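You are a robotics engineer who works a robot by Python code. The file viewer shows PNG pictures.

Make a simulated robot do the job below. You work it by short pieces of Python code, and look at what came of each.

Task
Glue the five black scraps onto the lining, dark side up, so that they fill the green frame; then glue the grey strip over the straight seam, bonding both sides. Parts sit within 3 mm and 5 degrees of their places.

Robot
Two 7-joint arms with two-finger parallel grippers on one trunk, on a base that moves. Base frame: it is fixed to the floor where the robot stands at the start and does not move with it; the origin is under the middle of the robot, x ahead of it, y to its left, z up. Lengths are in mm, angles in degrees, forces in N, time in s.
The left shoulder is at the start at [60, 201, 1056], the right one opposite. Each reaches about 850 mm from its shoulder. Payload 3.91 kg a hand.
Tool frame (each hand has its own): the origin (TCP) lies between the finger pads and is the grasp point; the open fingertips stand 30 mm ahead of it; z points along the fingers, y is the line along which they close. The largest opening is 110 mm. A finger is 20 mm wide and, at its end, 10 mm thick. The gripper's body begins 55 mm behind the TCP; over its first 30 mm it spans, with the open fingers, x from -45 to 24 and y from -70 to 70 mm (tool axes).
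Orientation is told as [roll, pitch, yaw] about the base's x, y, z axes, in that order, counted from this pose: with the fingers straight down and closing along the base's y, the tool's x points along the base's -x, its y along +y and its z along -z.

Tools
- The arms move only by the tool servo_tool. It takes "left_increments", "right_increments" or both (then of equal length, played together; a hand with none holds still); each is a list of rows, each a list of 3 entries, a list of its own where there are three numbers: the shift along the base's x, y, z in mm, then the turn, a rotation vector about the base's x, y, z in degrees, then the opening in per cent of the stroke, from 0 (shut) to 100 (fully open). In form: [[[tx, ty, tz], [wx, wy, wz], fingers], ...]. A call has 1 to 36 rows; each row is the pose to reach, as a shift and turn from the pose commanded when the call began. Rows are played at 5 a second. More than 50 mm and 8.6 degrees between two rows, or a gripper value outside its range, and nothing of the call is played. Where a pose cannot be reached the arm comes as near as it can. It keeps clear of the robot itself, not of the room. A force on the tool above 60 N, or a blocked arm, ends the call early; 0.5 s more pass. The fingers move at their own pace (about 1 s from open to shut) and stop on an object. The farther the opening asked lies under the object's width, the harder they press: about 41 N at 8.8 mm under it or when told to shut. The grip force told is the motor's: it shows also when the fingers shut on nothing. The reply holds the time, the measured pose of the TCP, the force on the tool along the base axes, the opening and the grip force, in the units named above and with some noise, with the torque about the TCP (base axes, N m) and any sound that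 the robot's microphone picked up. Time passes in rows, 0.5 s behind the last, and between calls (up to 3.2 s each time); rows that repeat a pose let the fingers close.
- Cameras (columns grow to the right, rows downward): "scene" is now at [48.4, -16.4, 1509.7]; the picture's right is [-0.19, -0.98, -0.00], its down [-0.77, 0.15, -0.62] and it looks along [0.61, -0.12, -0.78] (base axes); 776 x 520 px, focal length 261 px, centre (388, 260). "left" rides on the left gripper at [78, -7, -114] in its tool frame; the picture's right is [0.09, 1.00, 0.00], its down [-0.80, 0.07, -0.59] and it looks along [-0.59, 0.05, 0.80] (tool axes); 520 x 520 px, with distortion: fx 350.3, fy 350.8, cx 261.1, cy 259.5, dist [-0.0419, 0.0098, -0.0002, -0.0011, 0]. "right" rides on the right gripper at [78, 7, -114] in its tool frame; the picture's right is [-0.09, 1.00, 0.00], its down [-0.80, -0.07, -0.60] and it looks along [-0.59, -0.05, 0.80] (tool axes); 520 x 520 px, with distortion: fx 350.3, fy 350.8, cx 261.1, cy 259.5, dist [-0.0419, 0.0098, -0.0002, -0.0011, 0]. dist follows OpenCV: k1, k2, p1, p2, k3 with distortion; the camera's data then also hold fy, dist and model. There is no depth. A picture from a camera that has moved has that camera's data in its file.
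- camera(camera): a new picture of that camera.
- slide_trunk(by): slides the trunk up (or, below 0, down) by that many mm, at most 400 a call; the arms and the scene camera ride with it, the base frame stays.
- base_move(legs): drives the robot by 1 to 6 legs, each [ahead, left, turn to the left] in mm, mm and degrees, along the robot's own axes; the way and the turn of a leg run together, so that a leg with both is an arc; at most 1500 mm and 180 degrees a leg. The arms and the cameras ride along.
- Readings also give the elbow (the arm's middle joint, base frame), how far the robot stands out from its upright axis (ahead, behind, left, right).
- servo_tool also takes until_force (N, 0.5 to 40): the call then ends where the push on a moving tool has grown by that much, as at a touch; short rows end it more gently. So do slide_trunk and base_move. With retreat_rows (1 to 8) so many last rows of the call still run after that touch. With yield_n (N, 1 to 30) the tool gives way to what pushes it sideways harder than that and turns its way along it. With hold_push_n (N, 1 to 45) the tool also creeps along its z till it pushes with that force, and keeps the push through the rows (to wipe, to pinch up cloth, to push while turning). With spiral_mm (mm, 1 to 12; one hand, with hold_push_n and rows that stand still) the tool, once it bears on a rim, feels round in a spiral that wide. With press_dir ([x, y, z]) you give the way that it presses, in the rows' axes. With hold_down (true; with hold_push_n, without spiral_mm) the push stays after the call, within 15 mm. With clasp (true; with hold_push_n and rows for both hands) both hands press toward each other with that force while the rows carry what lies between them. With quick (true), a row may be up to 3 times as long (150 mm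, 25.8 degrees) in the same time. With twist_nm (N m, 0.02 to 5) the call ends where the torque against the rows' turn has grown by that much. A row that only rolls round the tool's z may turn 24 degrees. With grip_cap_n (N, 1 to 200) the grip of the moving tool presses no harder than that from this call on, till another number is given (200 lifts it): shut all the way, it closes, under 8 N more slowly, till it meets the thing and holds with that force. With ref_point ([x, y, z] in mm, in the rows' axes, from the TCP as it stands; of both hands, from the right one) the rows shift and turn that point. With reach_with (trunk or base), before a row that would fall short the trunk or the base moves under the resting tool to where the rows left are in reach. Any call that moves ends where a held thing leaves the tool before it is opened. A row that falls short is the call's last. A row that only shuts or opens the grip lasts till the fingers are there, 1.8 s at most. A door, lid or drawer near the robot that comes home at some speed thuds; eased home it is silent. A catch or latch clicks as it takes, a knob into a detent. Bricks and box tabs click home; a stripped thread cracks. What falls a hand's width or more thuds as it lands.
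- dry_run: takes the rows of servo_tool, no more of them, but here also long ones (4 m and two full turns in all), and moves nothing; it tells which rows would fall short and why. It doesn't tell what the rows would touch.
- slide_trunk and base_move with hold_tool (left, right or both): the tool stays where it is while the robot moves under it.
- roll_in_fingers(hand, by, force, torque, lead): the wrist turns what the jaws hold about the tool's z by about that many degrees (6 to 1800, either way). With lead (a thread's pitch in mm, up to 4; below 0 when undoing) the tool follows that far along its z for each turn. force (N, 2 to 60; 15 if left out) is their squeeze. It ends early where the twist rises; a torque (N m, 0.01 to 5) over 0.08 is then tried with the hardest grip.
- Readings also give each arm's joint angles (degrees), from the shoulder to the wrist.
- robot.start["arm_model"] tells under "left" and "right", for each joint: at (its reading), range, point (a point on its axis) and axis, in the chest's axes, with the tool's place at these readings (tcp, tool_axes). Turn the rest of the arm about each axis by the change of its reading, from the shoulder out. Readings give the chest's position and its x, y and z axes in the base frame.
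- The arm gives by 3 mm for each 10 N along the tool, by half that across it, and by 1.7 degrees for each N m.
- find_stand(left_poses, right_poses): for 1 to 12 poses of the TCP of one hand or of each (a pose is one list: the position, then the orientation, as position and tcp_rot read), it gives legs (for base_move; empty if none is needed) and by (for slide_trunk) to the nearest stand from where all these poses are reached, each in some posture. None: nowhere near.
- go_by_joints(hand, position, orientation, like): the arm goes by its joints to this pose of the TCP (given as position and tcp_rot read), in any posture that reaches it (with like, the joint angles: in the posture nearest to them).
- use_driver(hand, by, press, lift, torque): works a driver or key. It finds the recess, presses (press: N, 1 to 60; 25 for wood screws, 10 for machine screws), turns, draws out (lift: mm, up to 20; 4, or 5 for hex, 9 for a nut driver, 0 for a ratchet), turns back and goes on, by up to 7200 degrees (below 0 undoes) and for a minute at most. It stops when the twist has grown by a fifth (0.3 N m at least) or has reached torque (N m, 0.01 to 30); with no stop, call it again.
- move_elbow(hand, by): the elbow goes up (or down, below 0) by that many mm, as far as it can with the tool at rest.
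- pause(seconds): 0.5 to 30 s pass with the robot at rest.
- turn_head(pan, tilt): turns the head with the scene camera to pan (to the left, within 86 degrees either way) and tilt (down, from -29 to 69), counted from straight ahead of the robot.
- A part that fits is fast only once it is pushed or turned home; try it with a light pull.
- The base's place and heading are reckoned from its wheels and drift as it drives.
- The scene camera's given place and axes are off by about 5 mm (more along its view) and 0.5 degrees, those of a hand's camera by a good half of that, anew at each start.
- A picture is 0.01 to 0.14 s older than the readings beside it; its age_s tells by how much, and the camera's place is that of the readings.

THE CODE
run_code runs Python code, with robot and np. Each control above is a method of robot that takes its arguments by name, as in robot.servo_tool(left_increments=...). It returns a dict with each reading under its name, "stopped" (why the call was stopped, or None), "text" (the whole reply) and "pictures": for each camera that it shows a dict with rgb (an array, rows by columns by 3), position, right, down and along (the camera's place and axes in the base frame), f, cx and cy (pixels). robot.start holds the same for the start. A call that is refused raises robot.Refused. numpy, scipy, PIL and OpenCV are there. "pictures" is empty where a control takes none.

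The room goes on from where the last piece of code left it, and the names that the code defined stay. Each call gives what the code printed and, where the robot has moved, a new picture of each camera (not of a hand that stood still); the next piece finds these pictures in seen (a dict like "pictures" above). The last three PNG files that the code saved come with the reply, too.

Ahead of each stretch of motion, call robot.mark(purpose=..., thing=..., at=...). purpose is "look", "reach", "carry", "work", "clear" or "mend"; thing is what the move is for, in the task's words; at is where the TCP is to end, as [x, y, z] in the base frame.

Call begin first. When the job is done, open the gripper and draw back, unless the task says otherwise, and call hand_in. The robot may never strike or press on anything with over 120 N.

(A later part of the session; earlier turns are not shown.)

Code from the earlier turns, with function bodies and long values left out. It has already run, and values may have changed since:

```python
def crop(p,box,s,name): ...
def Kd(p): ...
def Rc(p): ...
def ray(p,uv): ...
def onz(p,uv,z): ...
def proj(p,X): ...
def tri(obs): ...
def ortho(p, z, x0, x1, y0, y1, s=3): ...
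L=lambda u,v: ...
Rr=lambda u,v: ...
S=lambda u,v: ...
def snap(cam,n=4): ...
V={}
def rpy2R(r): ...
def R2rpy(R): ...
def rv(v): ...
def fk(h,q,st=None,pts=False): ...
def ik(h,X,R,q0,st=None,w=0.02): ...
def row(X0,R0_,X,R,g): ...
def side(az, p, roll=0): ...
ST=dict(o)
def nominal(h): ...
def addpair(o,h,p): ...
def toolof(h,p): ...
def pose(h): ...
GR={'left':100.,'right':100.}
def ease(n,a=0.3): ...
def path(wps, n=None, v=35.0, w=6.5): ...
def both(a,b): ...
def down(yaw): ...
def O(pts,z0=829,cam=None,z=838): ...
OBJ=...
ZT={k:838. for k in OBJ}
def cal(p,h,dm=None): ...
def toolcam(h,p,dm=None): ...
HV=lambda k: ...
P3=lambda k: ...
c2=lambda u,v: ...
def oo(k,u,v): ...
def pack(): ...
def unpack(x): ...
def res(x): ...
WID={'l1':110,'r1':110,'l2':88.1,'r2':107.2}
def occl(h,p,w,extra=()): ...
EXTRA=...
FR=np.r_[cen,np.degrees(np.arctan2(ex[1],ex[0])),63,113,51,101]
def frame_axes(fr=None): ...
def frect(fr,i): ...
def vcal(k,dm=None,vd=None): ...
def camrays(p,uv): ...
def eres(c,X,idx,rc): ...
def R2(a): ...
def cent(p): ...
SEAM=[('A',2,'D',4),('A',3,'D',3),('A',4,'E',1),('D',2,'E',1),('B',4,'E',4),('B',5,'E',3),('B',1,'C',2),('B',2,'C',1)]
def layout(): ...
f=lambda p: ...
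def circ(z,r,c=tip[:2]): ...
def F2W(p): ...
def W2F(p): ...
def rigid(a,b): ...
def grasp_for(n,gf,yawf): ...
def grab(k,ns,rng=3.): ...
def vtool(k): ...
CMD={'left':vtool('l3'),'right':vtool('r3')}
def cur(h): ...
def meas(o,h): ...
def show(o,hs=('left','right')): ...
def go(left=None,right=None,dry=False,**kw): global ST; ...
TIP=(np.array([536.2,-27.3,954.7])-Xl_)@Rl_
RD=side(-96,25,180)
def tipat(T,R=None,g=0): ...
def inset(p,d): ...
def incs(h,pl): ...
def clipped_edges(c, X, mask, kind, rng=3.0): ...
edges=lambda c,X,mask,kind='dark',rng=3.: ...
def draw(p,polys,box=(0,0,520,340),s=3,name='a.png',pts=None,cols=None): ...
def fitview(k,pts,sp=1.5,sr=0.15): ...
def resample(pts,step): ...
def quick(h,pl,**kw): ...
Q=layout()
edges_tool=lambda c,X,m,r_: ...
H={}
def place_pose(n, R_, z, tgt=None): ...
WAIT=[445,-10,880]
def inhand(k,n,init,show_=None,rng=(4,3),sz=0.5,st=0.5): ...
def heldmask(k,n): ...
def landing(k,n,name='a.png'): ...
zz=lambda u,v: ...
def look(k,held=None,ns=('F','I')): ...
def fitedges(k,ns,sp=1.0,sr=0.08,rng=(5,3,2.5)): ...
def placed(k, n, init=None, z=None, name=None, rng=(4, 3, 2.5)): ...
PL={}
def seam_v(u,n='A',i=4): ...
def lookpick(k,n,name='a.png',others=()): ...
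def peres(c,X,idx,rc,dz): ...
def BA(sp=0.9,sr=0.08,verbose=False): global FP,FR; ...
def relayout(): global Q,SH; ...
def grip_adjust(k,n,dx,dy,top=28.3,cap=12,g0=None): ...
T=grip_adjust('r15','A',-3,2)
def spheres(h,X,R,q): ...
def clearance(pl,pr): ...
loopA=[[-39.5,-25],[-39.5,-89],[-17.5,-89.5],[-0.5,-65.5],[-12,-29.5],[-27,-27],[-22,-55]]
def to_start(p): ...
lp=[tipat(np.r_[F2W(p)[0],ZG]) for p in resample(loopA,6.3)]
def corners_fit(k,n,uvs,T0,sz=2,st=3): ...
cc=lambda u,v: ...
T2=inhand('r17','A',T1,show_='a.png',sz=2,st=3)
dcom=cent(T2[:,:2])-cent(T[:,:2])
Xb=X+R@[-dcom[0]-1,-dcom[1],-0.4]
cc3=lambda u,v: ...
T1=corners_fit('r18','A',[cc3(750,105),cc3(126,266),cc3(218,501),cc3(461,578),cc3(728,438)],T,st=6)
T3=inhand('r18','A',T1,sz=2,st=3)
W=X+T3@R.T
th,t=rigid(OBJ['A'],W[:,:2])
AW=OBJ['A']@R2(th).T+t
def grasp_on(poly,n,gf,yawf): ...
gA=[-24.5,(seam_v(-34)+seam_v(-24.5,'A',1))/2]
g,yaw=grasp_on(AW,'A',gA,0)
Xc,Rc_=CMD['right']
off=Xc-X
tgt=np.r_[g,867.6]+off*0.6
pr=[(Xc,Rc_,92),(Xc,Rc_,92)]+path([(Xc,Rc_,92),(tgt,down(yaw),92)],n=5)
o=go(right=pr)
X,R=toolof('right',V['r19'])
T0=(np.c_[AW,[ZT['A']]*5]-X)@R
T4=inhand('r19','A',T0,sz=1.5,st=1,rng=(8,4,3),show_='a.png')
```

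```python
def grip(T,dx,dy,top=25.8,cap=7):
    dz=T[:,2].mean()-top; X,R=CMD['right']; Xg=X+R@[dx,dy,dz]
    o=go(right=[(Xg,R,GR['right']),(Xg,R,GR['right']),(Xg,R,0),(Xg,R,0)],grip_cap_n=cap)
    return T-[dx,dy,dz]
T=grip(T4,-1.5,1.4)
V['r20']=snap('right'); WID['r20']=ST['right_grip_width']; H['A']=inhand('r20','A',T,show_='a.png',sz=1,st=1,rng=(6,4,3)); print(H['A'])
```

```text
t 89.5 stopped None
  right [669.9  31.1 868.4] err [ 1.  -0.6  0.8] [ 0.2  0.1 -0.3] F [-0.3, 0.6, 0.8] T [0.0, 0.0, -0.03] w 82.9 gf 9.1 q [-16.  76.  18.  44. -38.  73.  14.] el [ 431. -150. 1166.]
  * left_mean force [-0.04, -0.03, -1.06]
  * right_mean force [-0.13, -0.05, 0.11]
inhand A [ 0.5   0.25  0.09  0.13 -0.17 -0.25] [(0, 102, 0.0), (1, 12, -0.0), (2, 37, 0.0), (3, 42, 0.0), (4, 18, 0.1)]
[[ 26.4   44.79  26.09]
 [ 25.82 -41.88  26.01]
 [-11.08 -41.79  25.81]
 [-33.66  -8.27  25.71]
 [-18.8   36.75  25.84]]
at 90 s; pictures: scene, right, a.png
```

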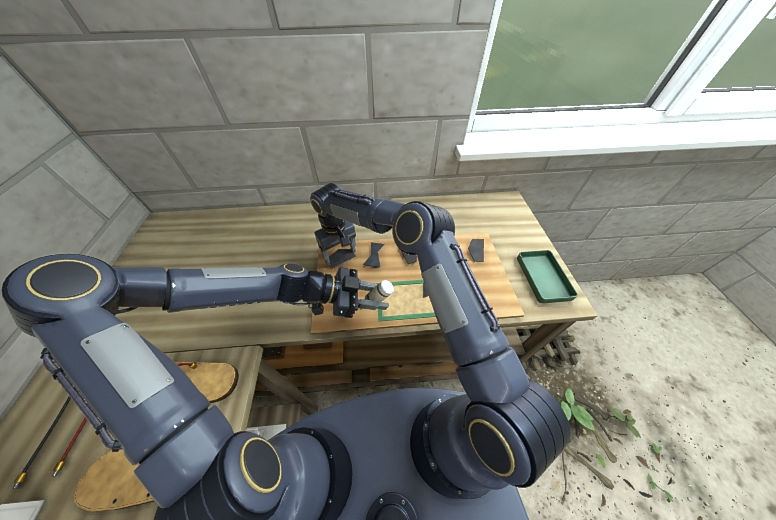

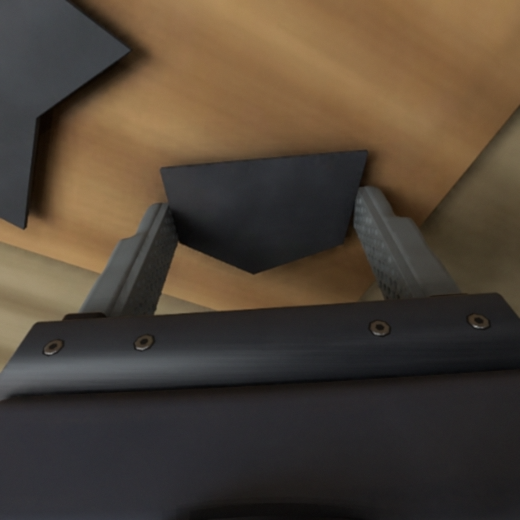

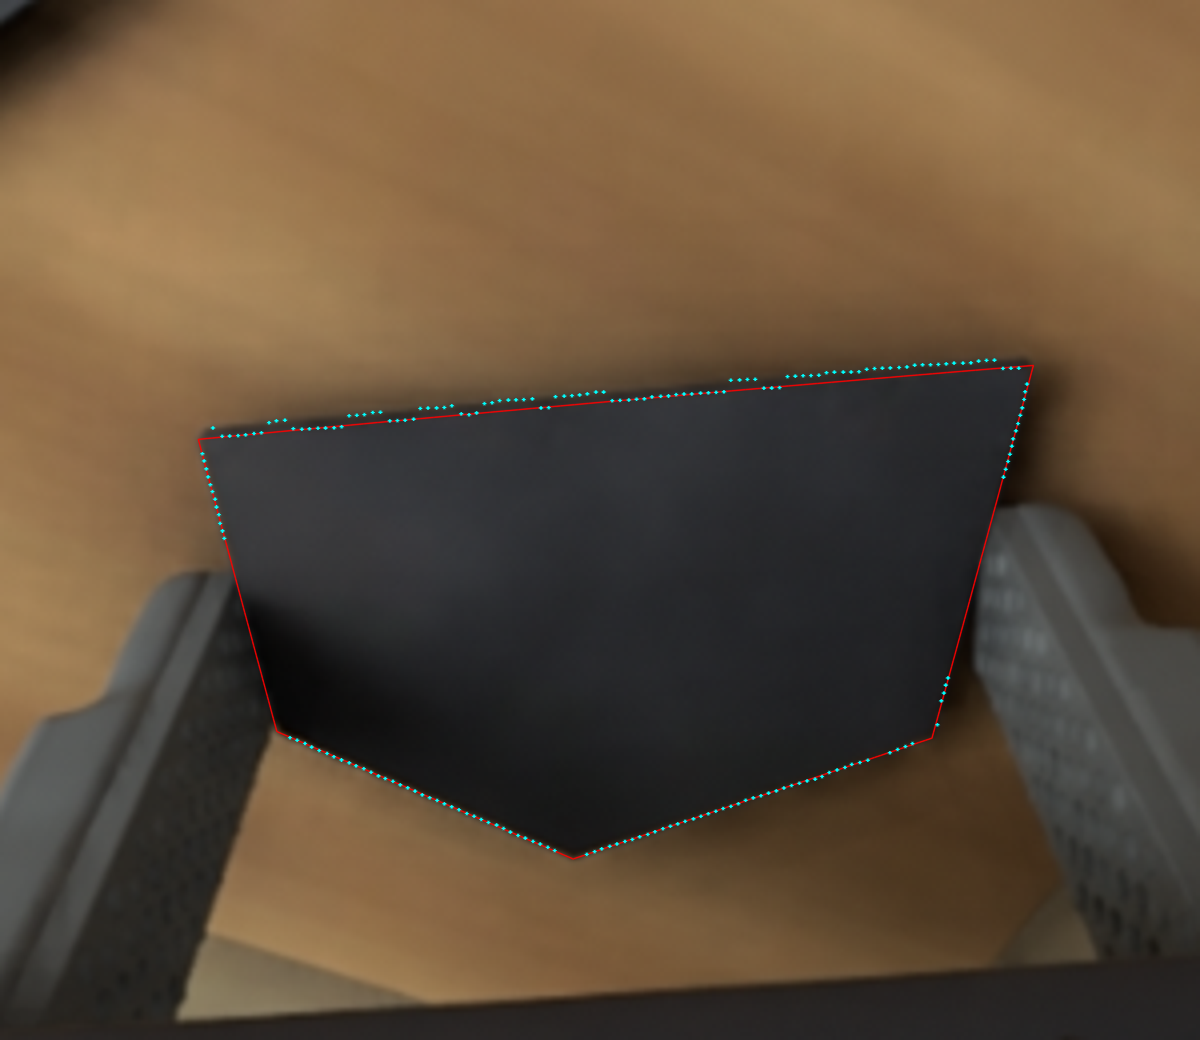

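```python
X,R=CMD['right']
pl=to_start(loopA[0]); pr=path([cur('right'),(X+[0,-1,22],R,0),([668,15,912],down(16),0)],n=8)
clearance(pl+lp[::3],pr); go(pl,pr,dry=True)
robot.mark(purpose="carry",thing="glue bottle to the pentagon scrap's place; scrap lifted",at=list(pl[-1][0]))
o=go(pl,pr,grip_cap_n=8)
V['r21']=snap('right'); WID['r21']=ST['right_grip_width']; H['A']=inhand('r21','A',H['A'],sz=1,st=1); print(H['A'])
crop(snap('left'),(110,0,450,140),4,'a.png')
```

```text
clearance [37, 41, 53, 68, 62, 59, 61, 60, 60, 61, 62, 62, 61, 62, 51, 41, 36, 38, 44, 51, 49]
dry: every row is in reach
t 91.9 stopped None
  left [ 425.7 -233.4  892.9] err [-0.6  1.   0.6] [ 0.   0.3 -0.1] F [1.1, 0.7, 0.4] T [0.0, -0.02, 0.0] w 37.2 gf 10.7 q [   2.   77.   43.  101.   31.    6. -115.] el [ 443.  230. 1123.]
  right [667.8  14.3 912.4] err [-0.2 -0.7  0.4] [ 0.1  0.1 -0.2] F [-1.1, -0.3, -0.9] T [0.0, 0.01, 0.02] w 82.9 gf 9.3 q [-16.  71.  19.  46. -37.  77.  20.] el [ 420. -166. 1193.]
inhand A [ 0.14  0.15 -0.16  0.47  0.27  0.18] [(0, 102, -0.0), (1, 12, -0.0), (2, 37, 0.0), (3, 44, -0.0), (4, 19, 0.0)]
[[ 26.39  45.03  26.19]
 [ 26.09 -41.64  25.39]
 [-10.82 -41.67  25.36]
 [-33.5   -8.22  25.65]
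 [-18.78  36.85  26.07]]
at 92 s; pictures: scene, right, left, a.png
```

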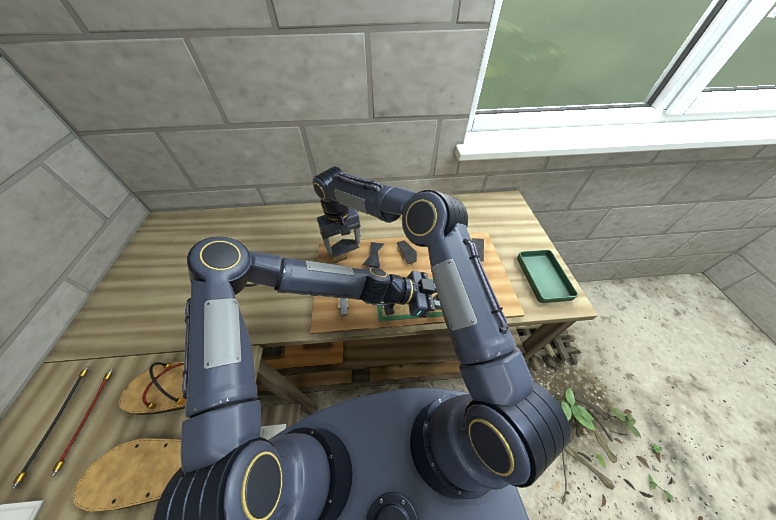

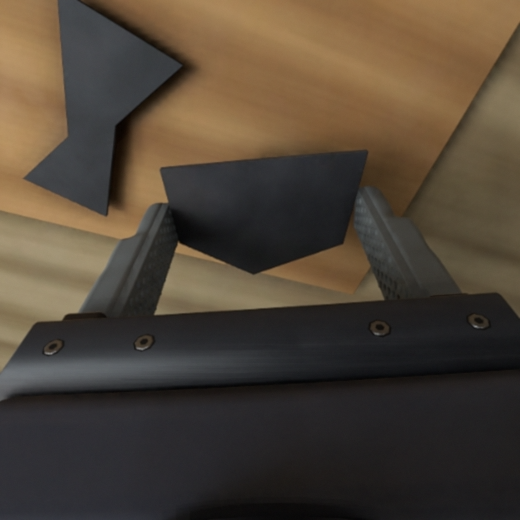

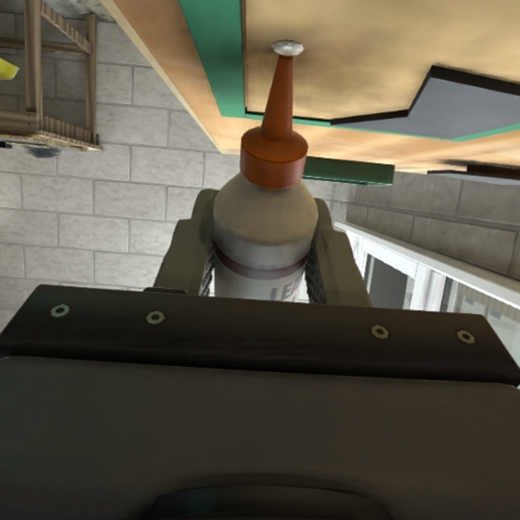

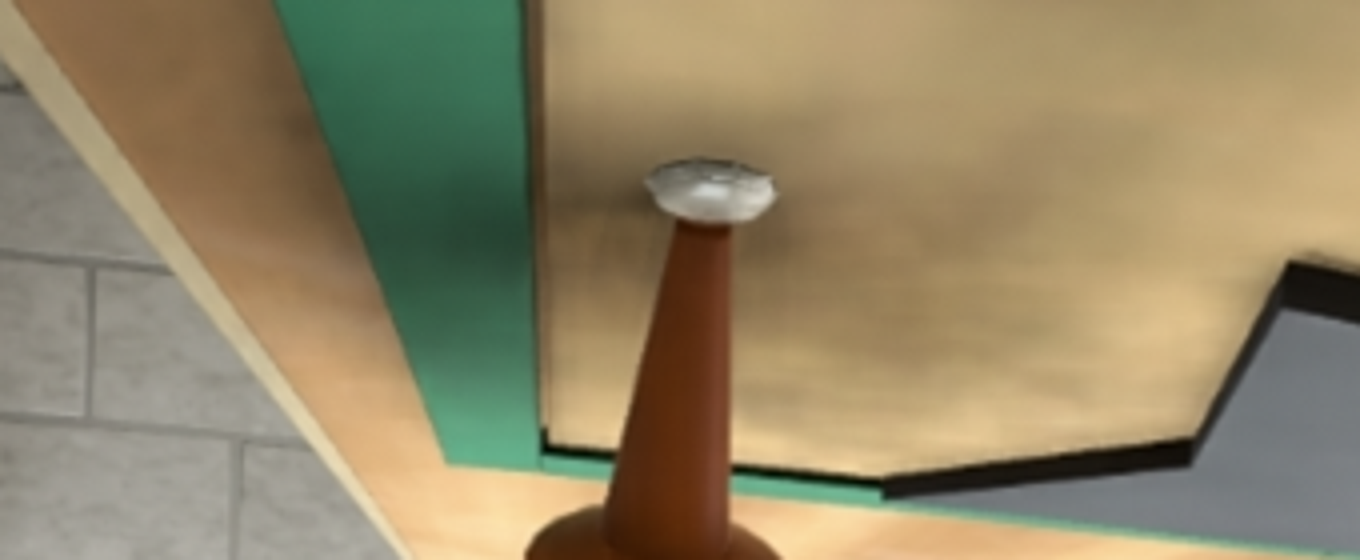

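```python
go(left=lp,dry=True)
robot.mark(purpose="work",thing="glue on the lining",at=list(lp[-1][0]))
o=go(left=lp,grip_cap_n=10)
crop(snap('left'),(110,0,450,140),4,'a.png')
Xp,Rp=place_pose('A',down(-6),871); print(Xp,R2rpy(Rp))
def away(W=WAIT,n=13):
    T_=CMD['left'][0]+RD@TIP
    return path([cur('left'),tipat(T_+[0,3,16]),tipat((T_+W)/2+[0,0,15]),tipat(W)],n=n)
pl=away()
pr=[cur('right')]*2+path([cur('right'),([640,-170,912],down(3),0),(Xp+[45,-8,28],Rp,0),(Xp+[2,0,8],Rp,0),(Xp,Rp,0)],n=19)
clearance(pl,pr)
```

```text
dry: every row is in reach
t 98.4 stopped None
  left [ 439.4 -267.   892.6] err [-1.1 -0.9  0.2] [-0.1  0.4 -0. ] F [0.3, -0.3, -0.6] T [-0.02, 0.0, 0.0] w 37.2 gf 11.0 q [  -4.   79.   41.   93.   33.    8. -115.] el [ 444.  193. 1128.]
[ 443.07 -225.92  871.  ] [ 0.    0.   -6.14]
clearance [49, 49, 47, 47, 45, 60, 46, 52, 75, 100, 108, 112, 112, 107, 93, 79, 67, 54, 50, 50, 50]
at 98 s; pictures: scene, left, a.png
```

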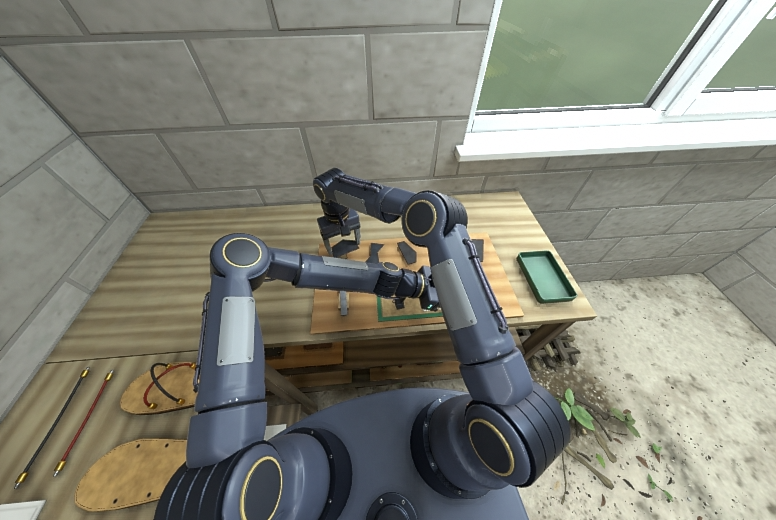

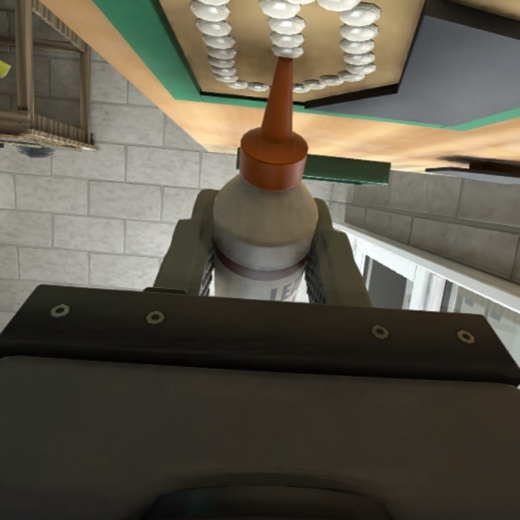

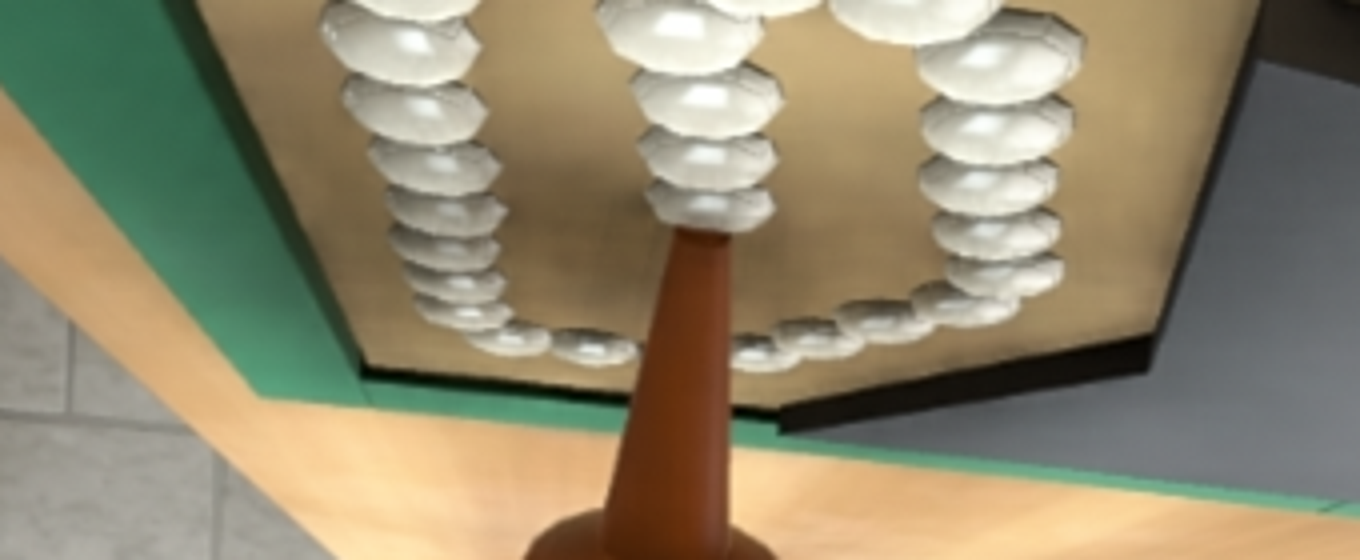

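```python
Xp,Rp=place_pose('A',down(-6),868.5)
pr=[cur('right')]*2+path([cur('right'),([640,-170,912],down(3),0),(Xp+[45,-8,30],Rp,0),(Xp+[2,0,10],Rp,0),(Xp,Rp,0)],n=19)
robot.mark(purpose="carry",thing="pentagon scrap to its place (glue bottle drawn aside)",at=list(Xp))
o=go(pl,pr)
def gaps(W,n):
    # smallest distances of outline W (frame axes) to rails and laid scraps
    out={'rails':np.r_[FR[5]+W[:,0].min(),FR[5]-W[:,0].max(),FR[6]+W[:,1].min(),FR[6]-W[:,1].max()].round(1).tolist()}
    for a,e,b,g in SEAM:
        if n==b: a,e,b,g=b,g,a,e
        if a==n and b in PL:
            B=PL[b]; p,q=B[g],B[(g+1)%len(B)]; t=(q-p)/np.linalg.norm(q-p); nn=np.array([t[1],-t[0]])
            r,s_=W[e],W[(e+1)%len(W)]
            if np.linalg.norm(s_-r)>np.linalg.norm(q-p)+10:
                t=(s_-r)/np.linalg.norm(s_-r); nn=np.array([t[1],-t[0]]); out[b+str(g)]=[round(float((x-r)@nn),1) for x in (p,q)]
            else: out[b+str(g)]=[round(float((x-p)@nn),1) for x in (r,s_)]
    print('gaps',out)
def hover(k,n,others=(),name='a.png'):
    look(k,n)
    for m in others: PL[m]=placed(k,m,PL[m])
    d,th=landing(k,n,name); X,R=vtool(k); gaps(W2F(X+H[n]@R.T),n); gaps(Q[n],n); return d,th
d,th=hover('r22','A',['D'])
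```

```text
t 103.5 stopped None
  left [440.1 -51.8 936.9] err [-0.7  1.  -0.4] [-0.1  0.4 -0.1] F [0.5, -0.5, -0.5] T [0.01, -0.02, 0.02] w 37.2 gf 10.4 q [  25.   54.   41.  115.   31.   27. -120.] el [ 360.  365. 1206.]
  right [ 443.5 -227.4  866.9] err [ 0.5 -1.5 -1.6] [ 0.  -0.1  0.1] F [-0.5, 0.6, 1.0] T [-0.01, -0.01, 0.02] w 82.9 gf 9.2 q [  9.  31.   9. 119. -43.  38.  40.] el [ 284. -336. 1319.]
inhand A [-0.04 -0.01 -0.1   0.13  0.25 -0.08] [(0, 102, -0.1), (1, 12, 0.0), (2, 8, -0.0), (3, 44, -0.1), (4, 19, 0.1)]
r22 [0.06 0.43 0.92 0.01 0.01 0.04] [('F', [(0, 193, -0.1), (1, 37, -0.2)]), ('I', [(0, 113, 0.1), (1, 20, 0.3)])]
placed D off [-0.4   0.02] turn 0.09 [(0, 18, -0.0), (2, 16, 0.0)] [[-11.0, -99.3], [49.2, -99.8], [49.4, -30.7], [-3.3, -20.9], [11.6, -66.0]]
tool [ 443.   -227.33  867.84] [-0.04  0.   -6.  ] cmd [ 443.07 -225.92  868.5 ] scrap z [841.75 842.8  842.66 842.18 841.68] frame z 834.2037042867503 
now (frame) [[-49.7, -14.3], [-49.1, -101.0], [-12.2, -100.9], [10.4, -67.4], [-4.5, -22.3]] 
want [[-49.6, -12.7], [-49.4, -99.4], [-12.5, -99.5], [10.2, -66.0], [-4.4, -21.0]] 
shift [0.03 1.44] turn -0.2260118034805367
gaps {'rails': [1.4, 40.7, 0.0, 115.3], 'D4': [0.1, 0.2], 'D3': [1.5, 1.6]}
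gaps {'rails': [1.4, 40.8, 1.5, 113.7], 'D4': [1.1, 1.1], 'D3': [1.3, 1.1]}
at 104 s; pictures: scene, right, left, a.png
```

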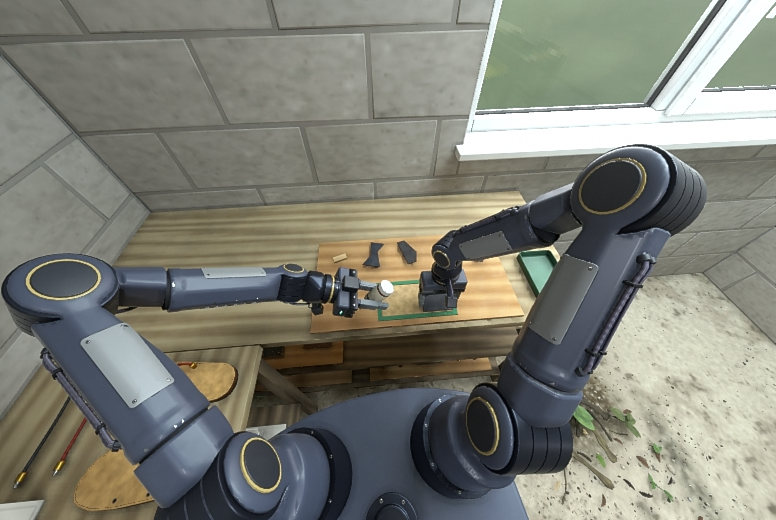

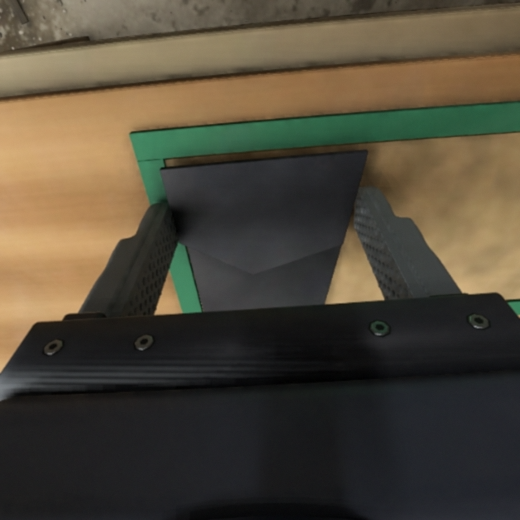

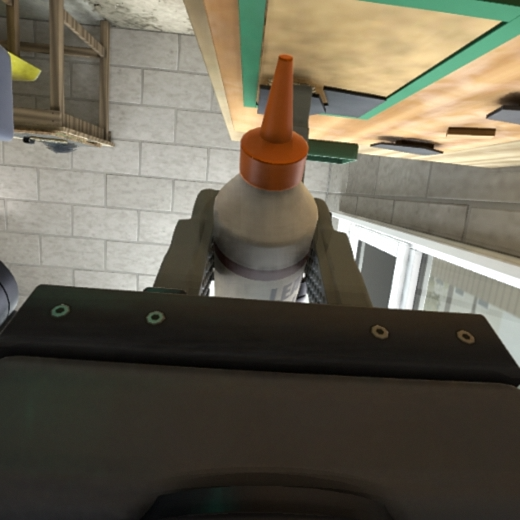

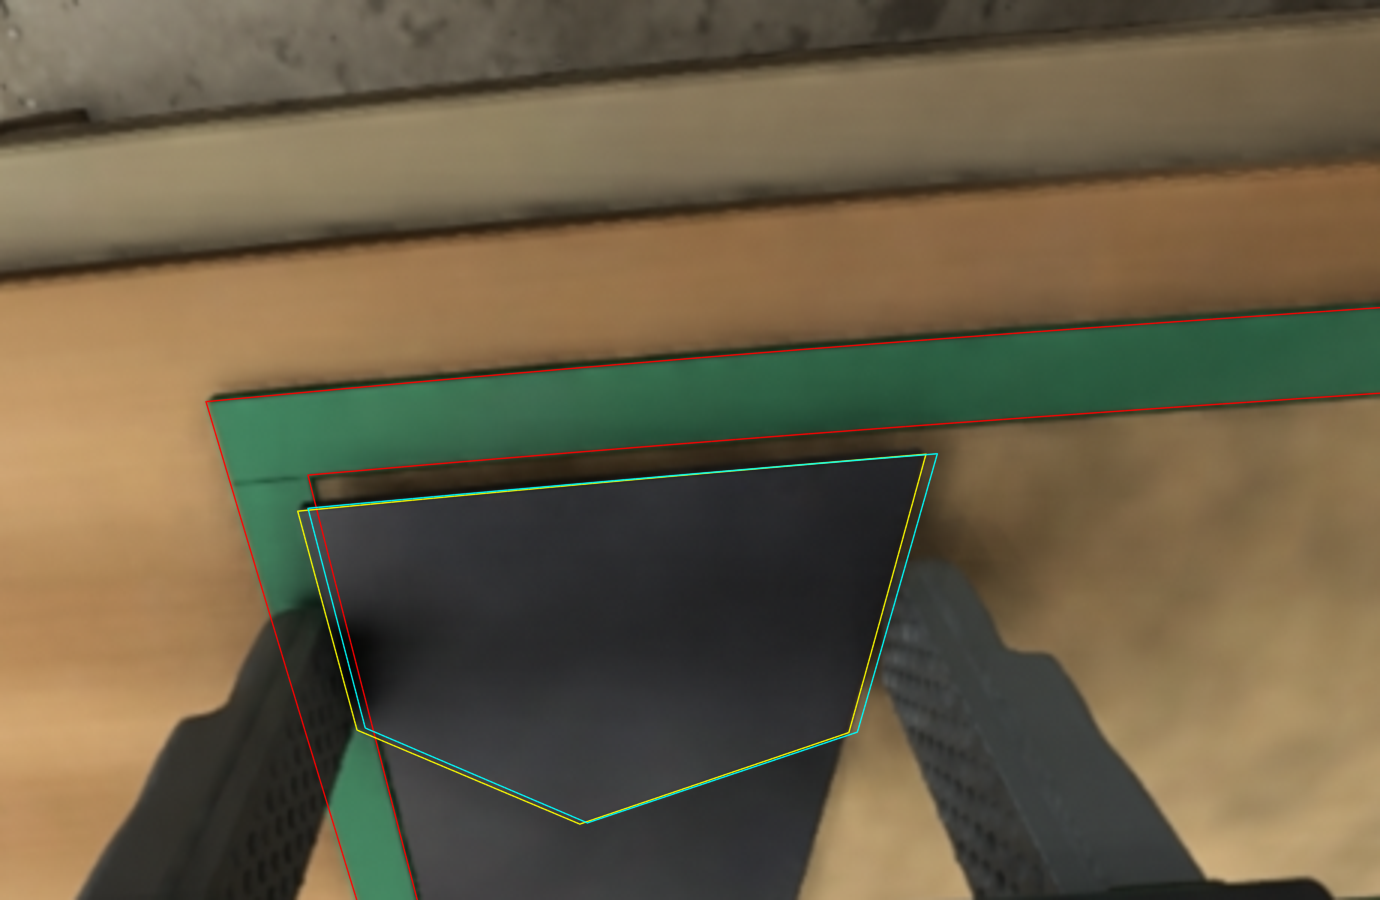

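```python
PL['D']=np.array([[-10.2,-99.4],[50.1,-99.9],[50.3,-30.8],[-2.4,-21.0],[12.4,-66.1]])
H0={'A':inhand('r20','A',T,sz=0.5,st=0.3)}
def look(k,held=None,ns=('F','I')):
    h=HV(k); V[k]=snap(h); WID[k]=ST[h+'_grip_width']
    if held:
        H[held]=inhand(k,held,H0[held],sz=0.3,st=0.3); EXTRA[k]=heldmask(k,held)
    fitedges(k,ns)
def lower(k,d,th,zc=865.1,stop=0.5):
    X,R=CMD['right']; dz=vtool(k)[0][2]-zc-stop; X_=X+np.r_[d,0]; R_=rv([0,0,th])@R
    return go(right=[(X_-[0,0,dz*f],R_,0) for f in (0.15,0.45,0.75,1,1)])
robot.mark(purpose="carry",thing="pentagon scrap onto the glue",at=[443.1,-225.9,865.3])
o=lower('r22',d,th)
d,th=hover('r23','A')
```

```text
inhand A [ 0.47  0.24  0.09  0.04 -0.07 -0.3 ] [(0, 102, 0.1), (1, 12, -0.1), (2, 37, 0.1), (3, 42, 0.0), (4, 17, 0.0)]
t 104.6 stopped None
  right [ 443.8 -224.6  867.2] err [ 0.7 -0.2  1. ] [-0.   0.  -0.1] F [-1.3, 0.3, 0.0] T [-0.03, -0.03, -0.01] w 82.9 gf 9.6 q [  9.  31.   9. 119. -43.  38.  41.] el [ 284. -333. 1321.]
inhand A [-0.09  0.16  0.2   0.21  0.    0.22] [(0, 102, -0.1), (1, 12, -0.1), (2, 6, 0.1), (3, 44, -0.2), (4, 19, -0.0)]
r23 [-0.84  0.3   0.73  0.01  0.03  0.04] [('F', [(0, 197, -0.1), (1, 32, -0.2)]), ('I', [(0, 73, 0.1), (1, 18, 0.2)])]
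tool [ 443.02 -224.79  867.58] [ 0.04  0.06 -6.45] cmd [ 443.1  -224.48  866.26] scrap z [841.31 841.49 841.6  841.59 841.45] frame z 834.2037042867503 
now (frame) [[-49.3, -11.5], [-49.5, -98.1], [-12.6, -98.4], [10.2, -65.1], [-4.2, -19.9]] 
want [[-49.6, -12.7], [-49.4, -99.4], [-12.5, -99.5], [10.2, -66.0], [-4.4, -21.0]] 
shift [-0.18 -1.13] turn 0.2937238395096488
gaps {'rails': [1.5, 40.8, 2.6, 112.5], 'D4': [2.6, 2.4], 'D3': [1.7, 1.4]}
gaps {'rails': [1.4, 40.8, 1.5, 113.7], 'D4': [1.8, 1.8], 'D3': [2.0, 1.9]}
at 105 s; pictures: scene, a.png
```

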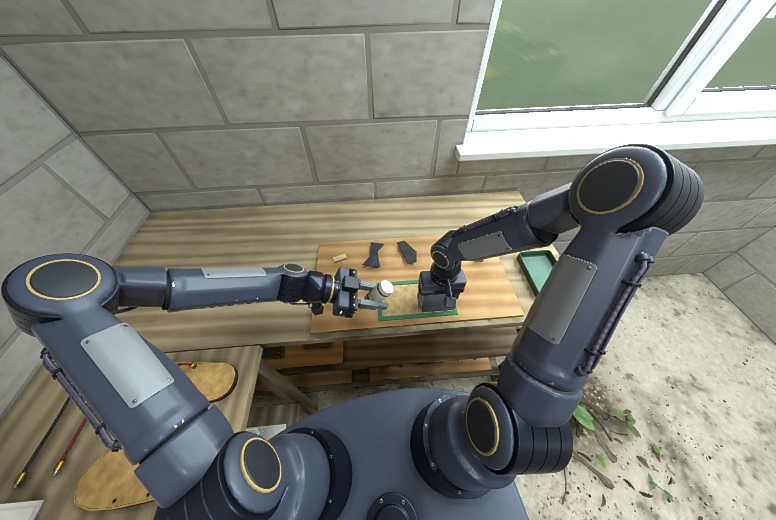

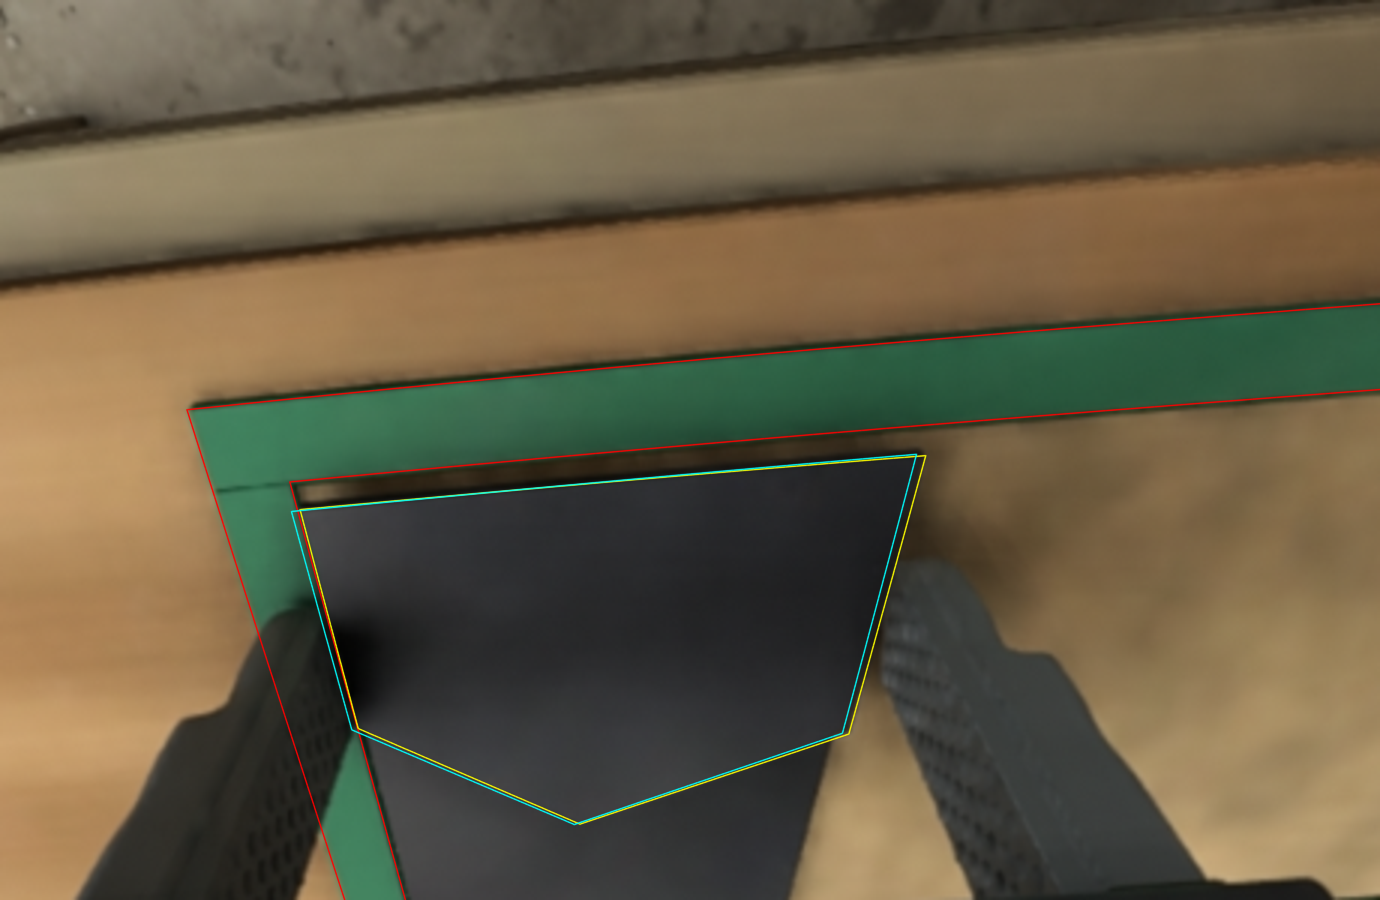

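```python
X,R=CMD['right']; X_=X+np.r_[d*0.9,0]; R_=rv([0,0,th*0.7])@R
o=go(right=[(X_-[0,0,z],R_,0) for z in (0.2,0.6,1.3,1.9,1.9)])
d,th=hover('r24','A')
```

```text
t 105.9 stopped None
  right [ 444.  -225.5  864.7] err [1.  0.  0.4] [-0.  -0.  -0.4] F [0.7, -0.8, -0.2] T [-0.05, 0.01, -0.02] w 82.9 gf 9.6 q [  9.  31.   9. 119. -43.  37.  41.] el [ 287. -336. 1317.]
inhand A [ 0.04  0.09 -0.11  0.21  0.22 -0.02] [(0, 102, -0.1), (1, 12, 0.3), (2, 6, 0.2), (3, 43, -0.2), (4, 19, 0.1)]
r24 [ 0.62 -0.47  1.51 -0.02  0.01  0.07] [('F', [(0, 196, -0.1), (1, 33, -0.3)]), ('I', [(0, 74, 0.1), (1, 18, 0.3)])]
tool [ 443.76 -225.88  865.23] [ 0.02 -0.02 -6.49] cmd [ 442.94 -225.5   864.36] scrap z [839.32 839.55 839.57 839.49 839.36] frame z 834.2037042867503 
now (frame) [[-48.7, -12.7], [-48.6, -99.3], [-11.7, -99.5], [11.0, -66.1], [-3.6, -21.0]] 
want [[-49.6, -12.7], [-49.4, -99.4], [-12.5, -99.5], [10.2, -66.0], [-4.4, -21.0]] 
shift [-0.81  0.04] turn 0.09275819490093766
gaps {'rails': [2.3, 40.0, 1.5, 113.7], 'D4': [1.2, 1.2], 'D3': [1.3, 1.1]}
gaps {'rails': [1.4, 40.8, 1.5, 113.7], 'D4': [1.8, 1.8], 'D3': [2.0, 1.9]}
at 106 s; pictures: scene, a.png
```

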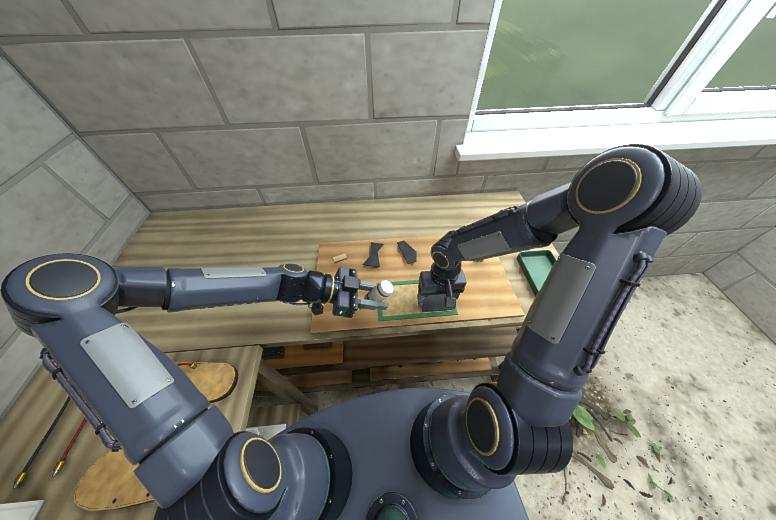

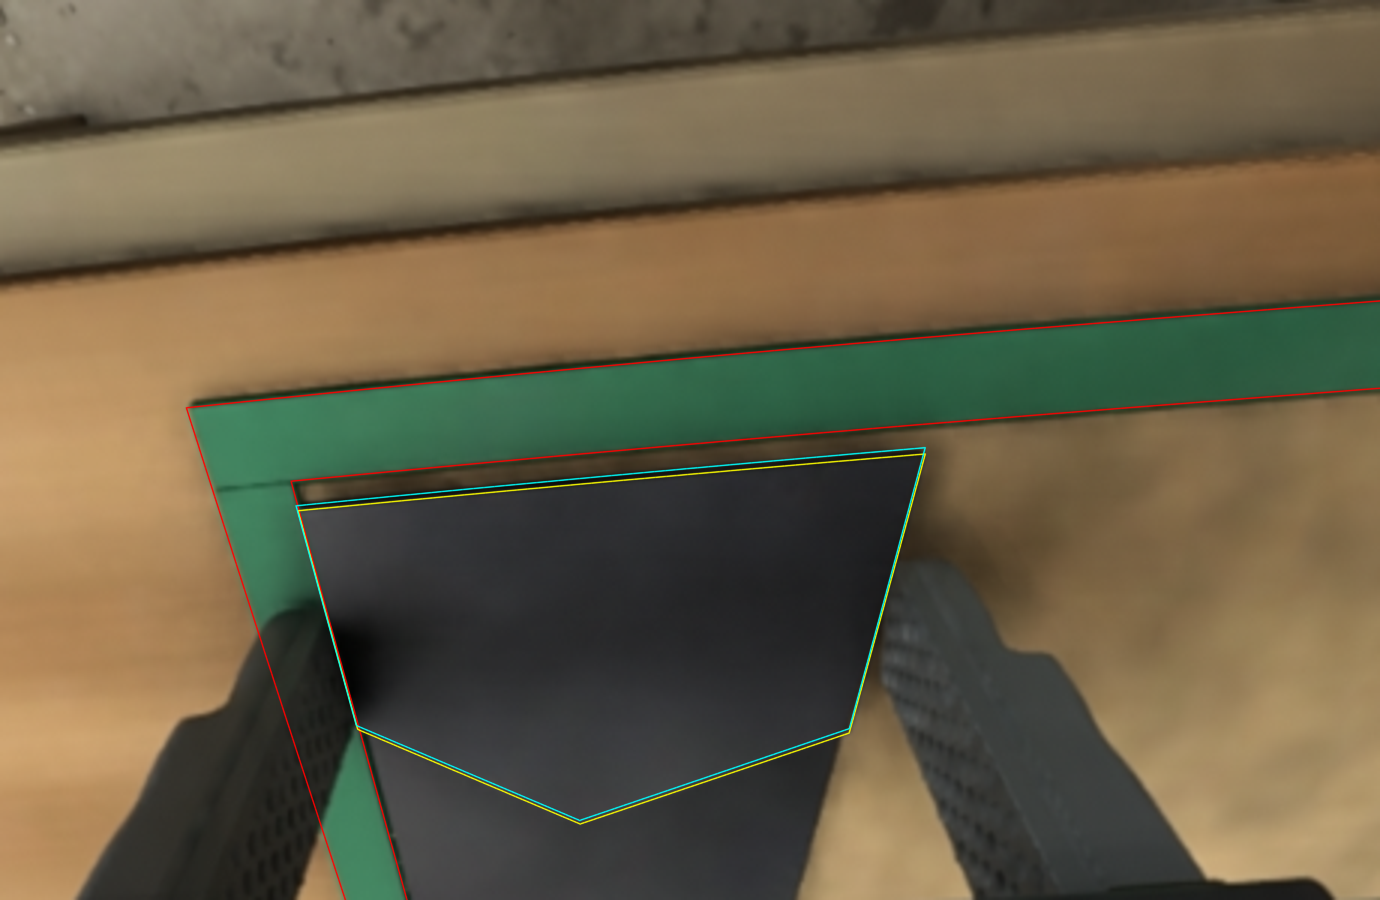

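```python
def release(g,up=9):
    X,R=CMD['right']; return go(right=[(X,R,g),(X,R,g),(X+[0,0,0.5],R,g),(X+[0,0,up*0.55],R,g),(X+[0,0,up],R,g)])
robot.mark(purpose="clear",thing="pentagon scrap",at=[443,-225.5,874])
o=release(84)
look('r25'); PL['A']=placed('r25','A',name='a.png'); gaps(PL['A'],'A'); crop(snap('left'),(240,70,400,130),9,'b.png')
```

```text
t 107.6 stopped None
  right [ 442.6 -225.4  874.1] err [-0.4  0.1  0.7] [-0.  -0.  -0.4] F [0.0, 0.2, 0.0] T [-0.02, 0.01, 0.01] w 92.1 gf 0.0 q [  9.  30.   9. 119. -42.  39.  40.] el [ 279. -336. 1322.]
r25 [-0.39 -0.78  0.89 -0.02  0.01  0.05] [('F', [(0, 192, -0.1), (1, 48, -0.3)]), ('I', [(0, 175, 0.0), (1, 68, 0.2)])]
placed A off [1.11 0.27] turn -0.19 [(0, 95, 0.5), (1, 33, 0.4), (2, 35, 0.1), (3, 42, -0.0), (4, 43, 0.5)] [[-48.3, -12.4], [-48.4, -99.1], [-11.5, -99.2], [11.3, -65.9], [-3.2, -20.8]]
gaps {'rails': [2.6, 39.7, 1.7, 113.4], 'D4': [1.2, 1.0], 'D3': [1.0, 0.7]}
at 108 s; pictures: scene, right, a.png, b.png
```

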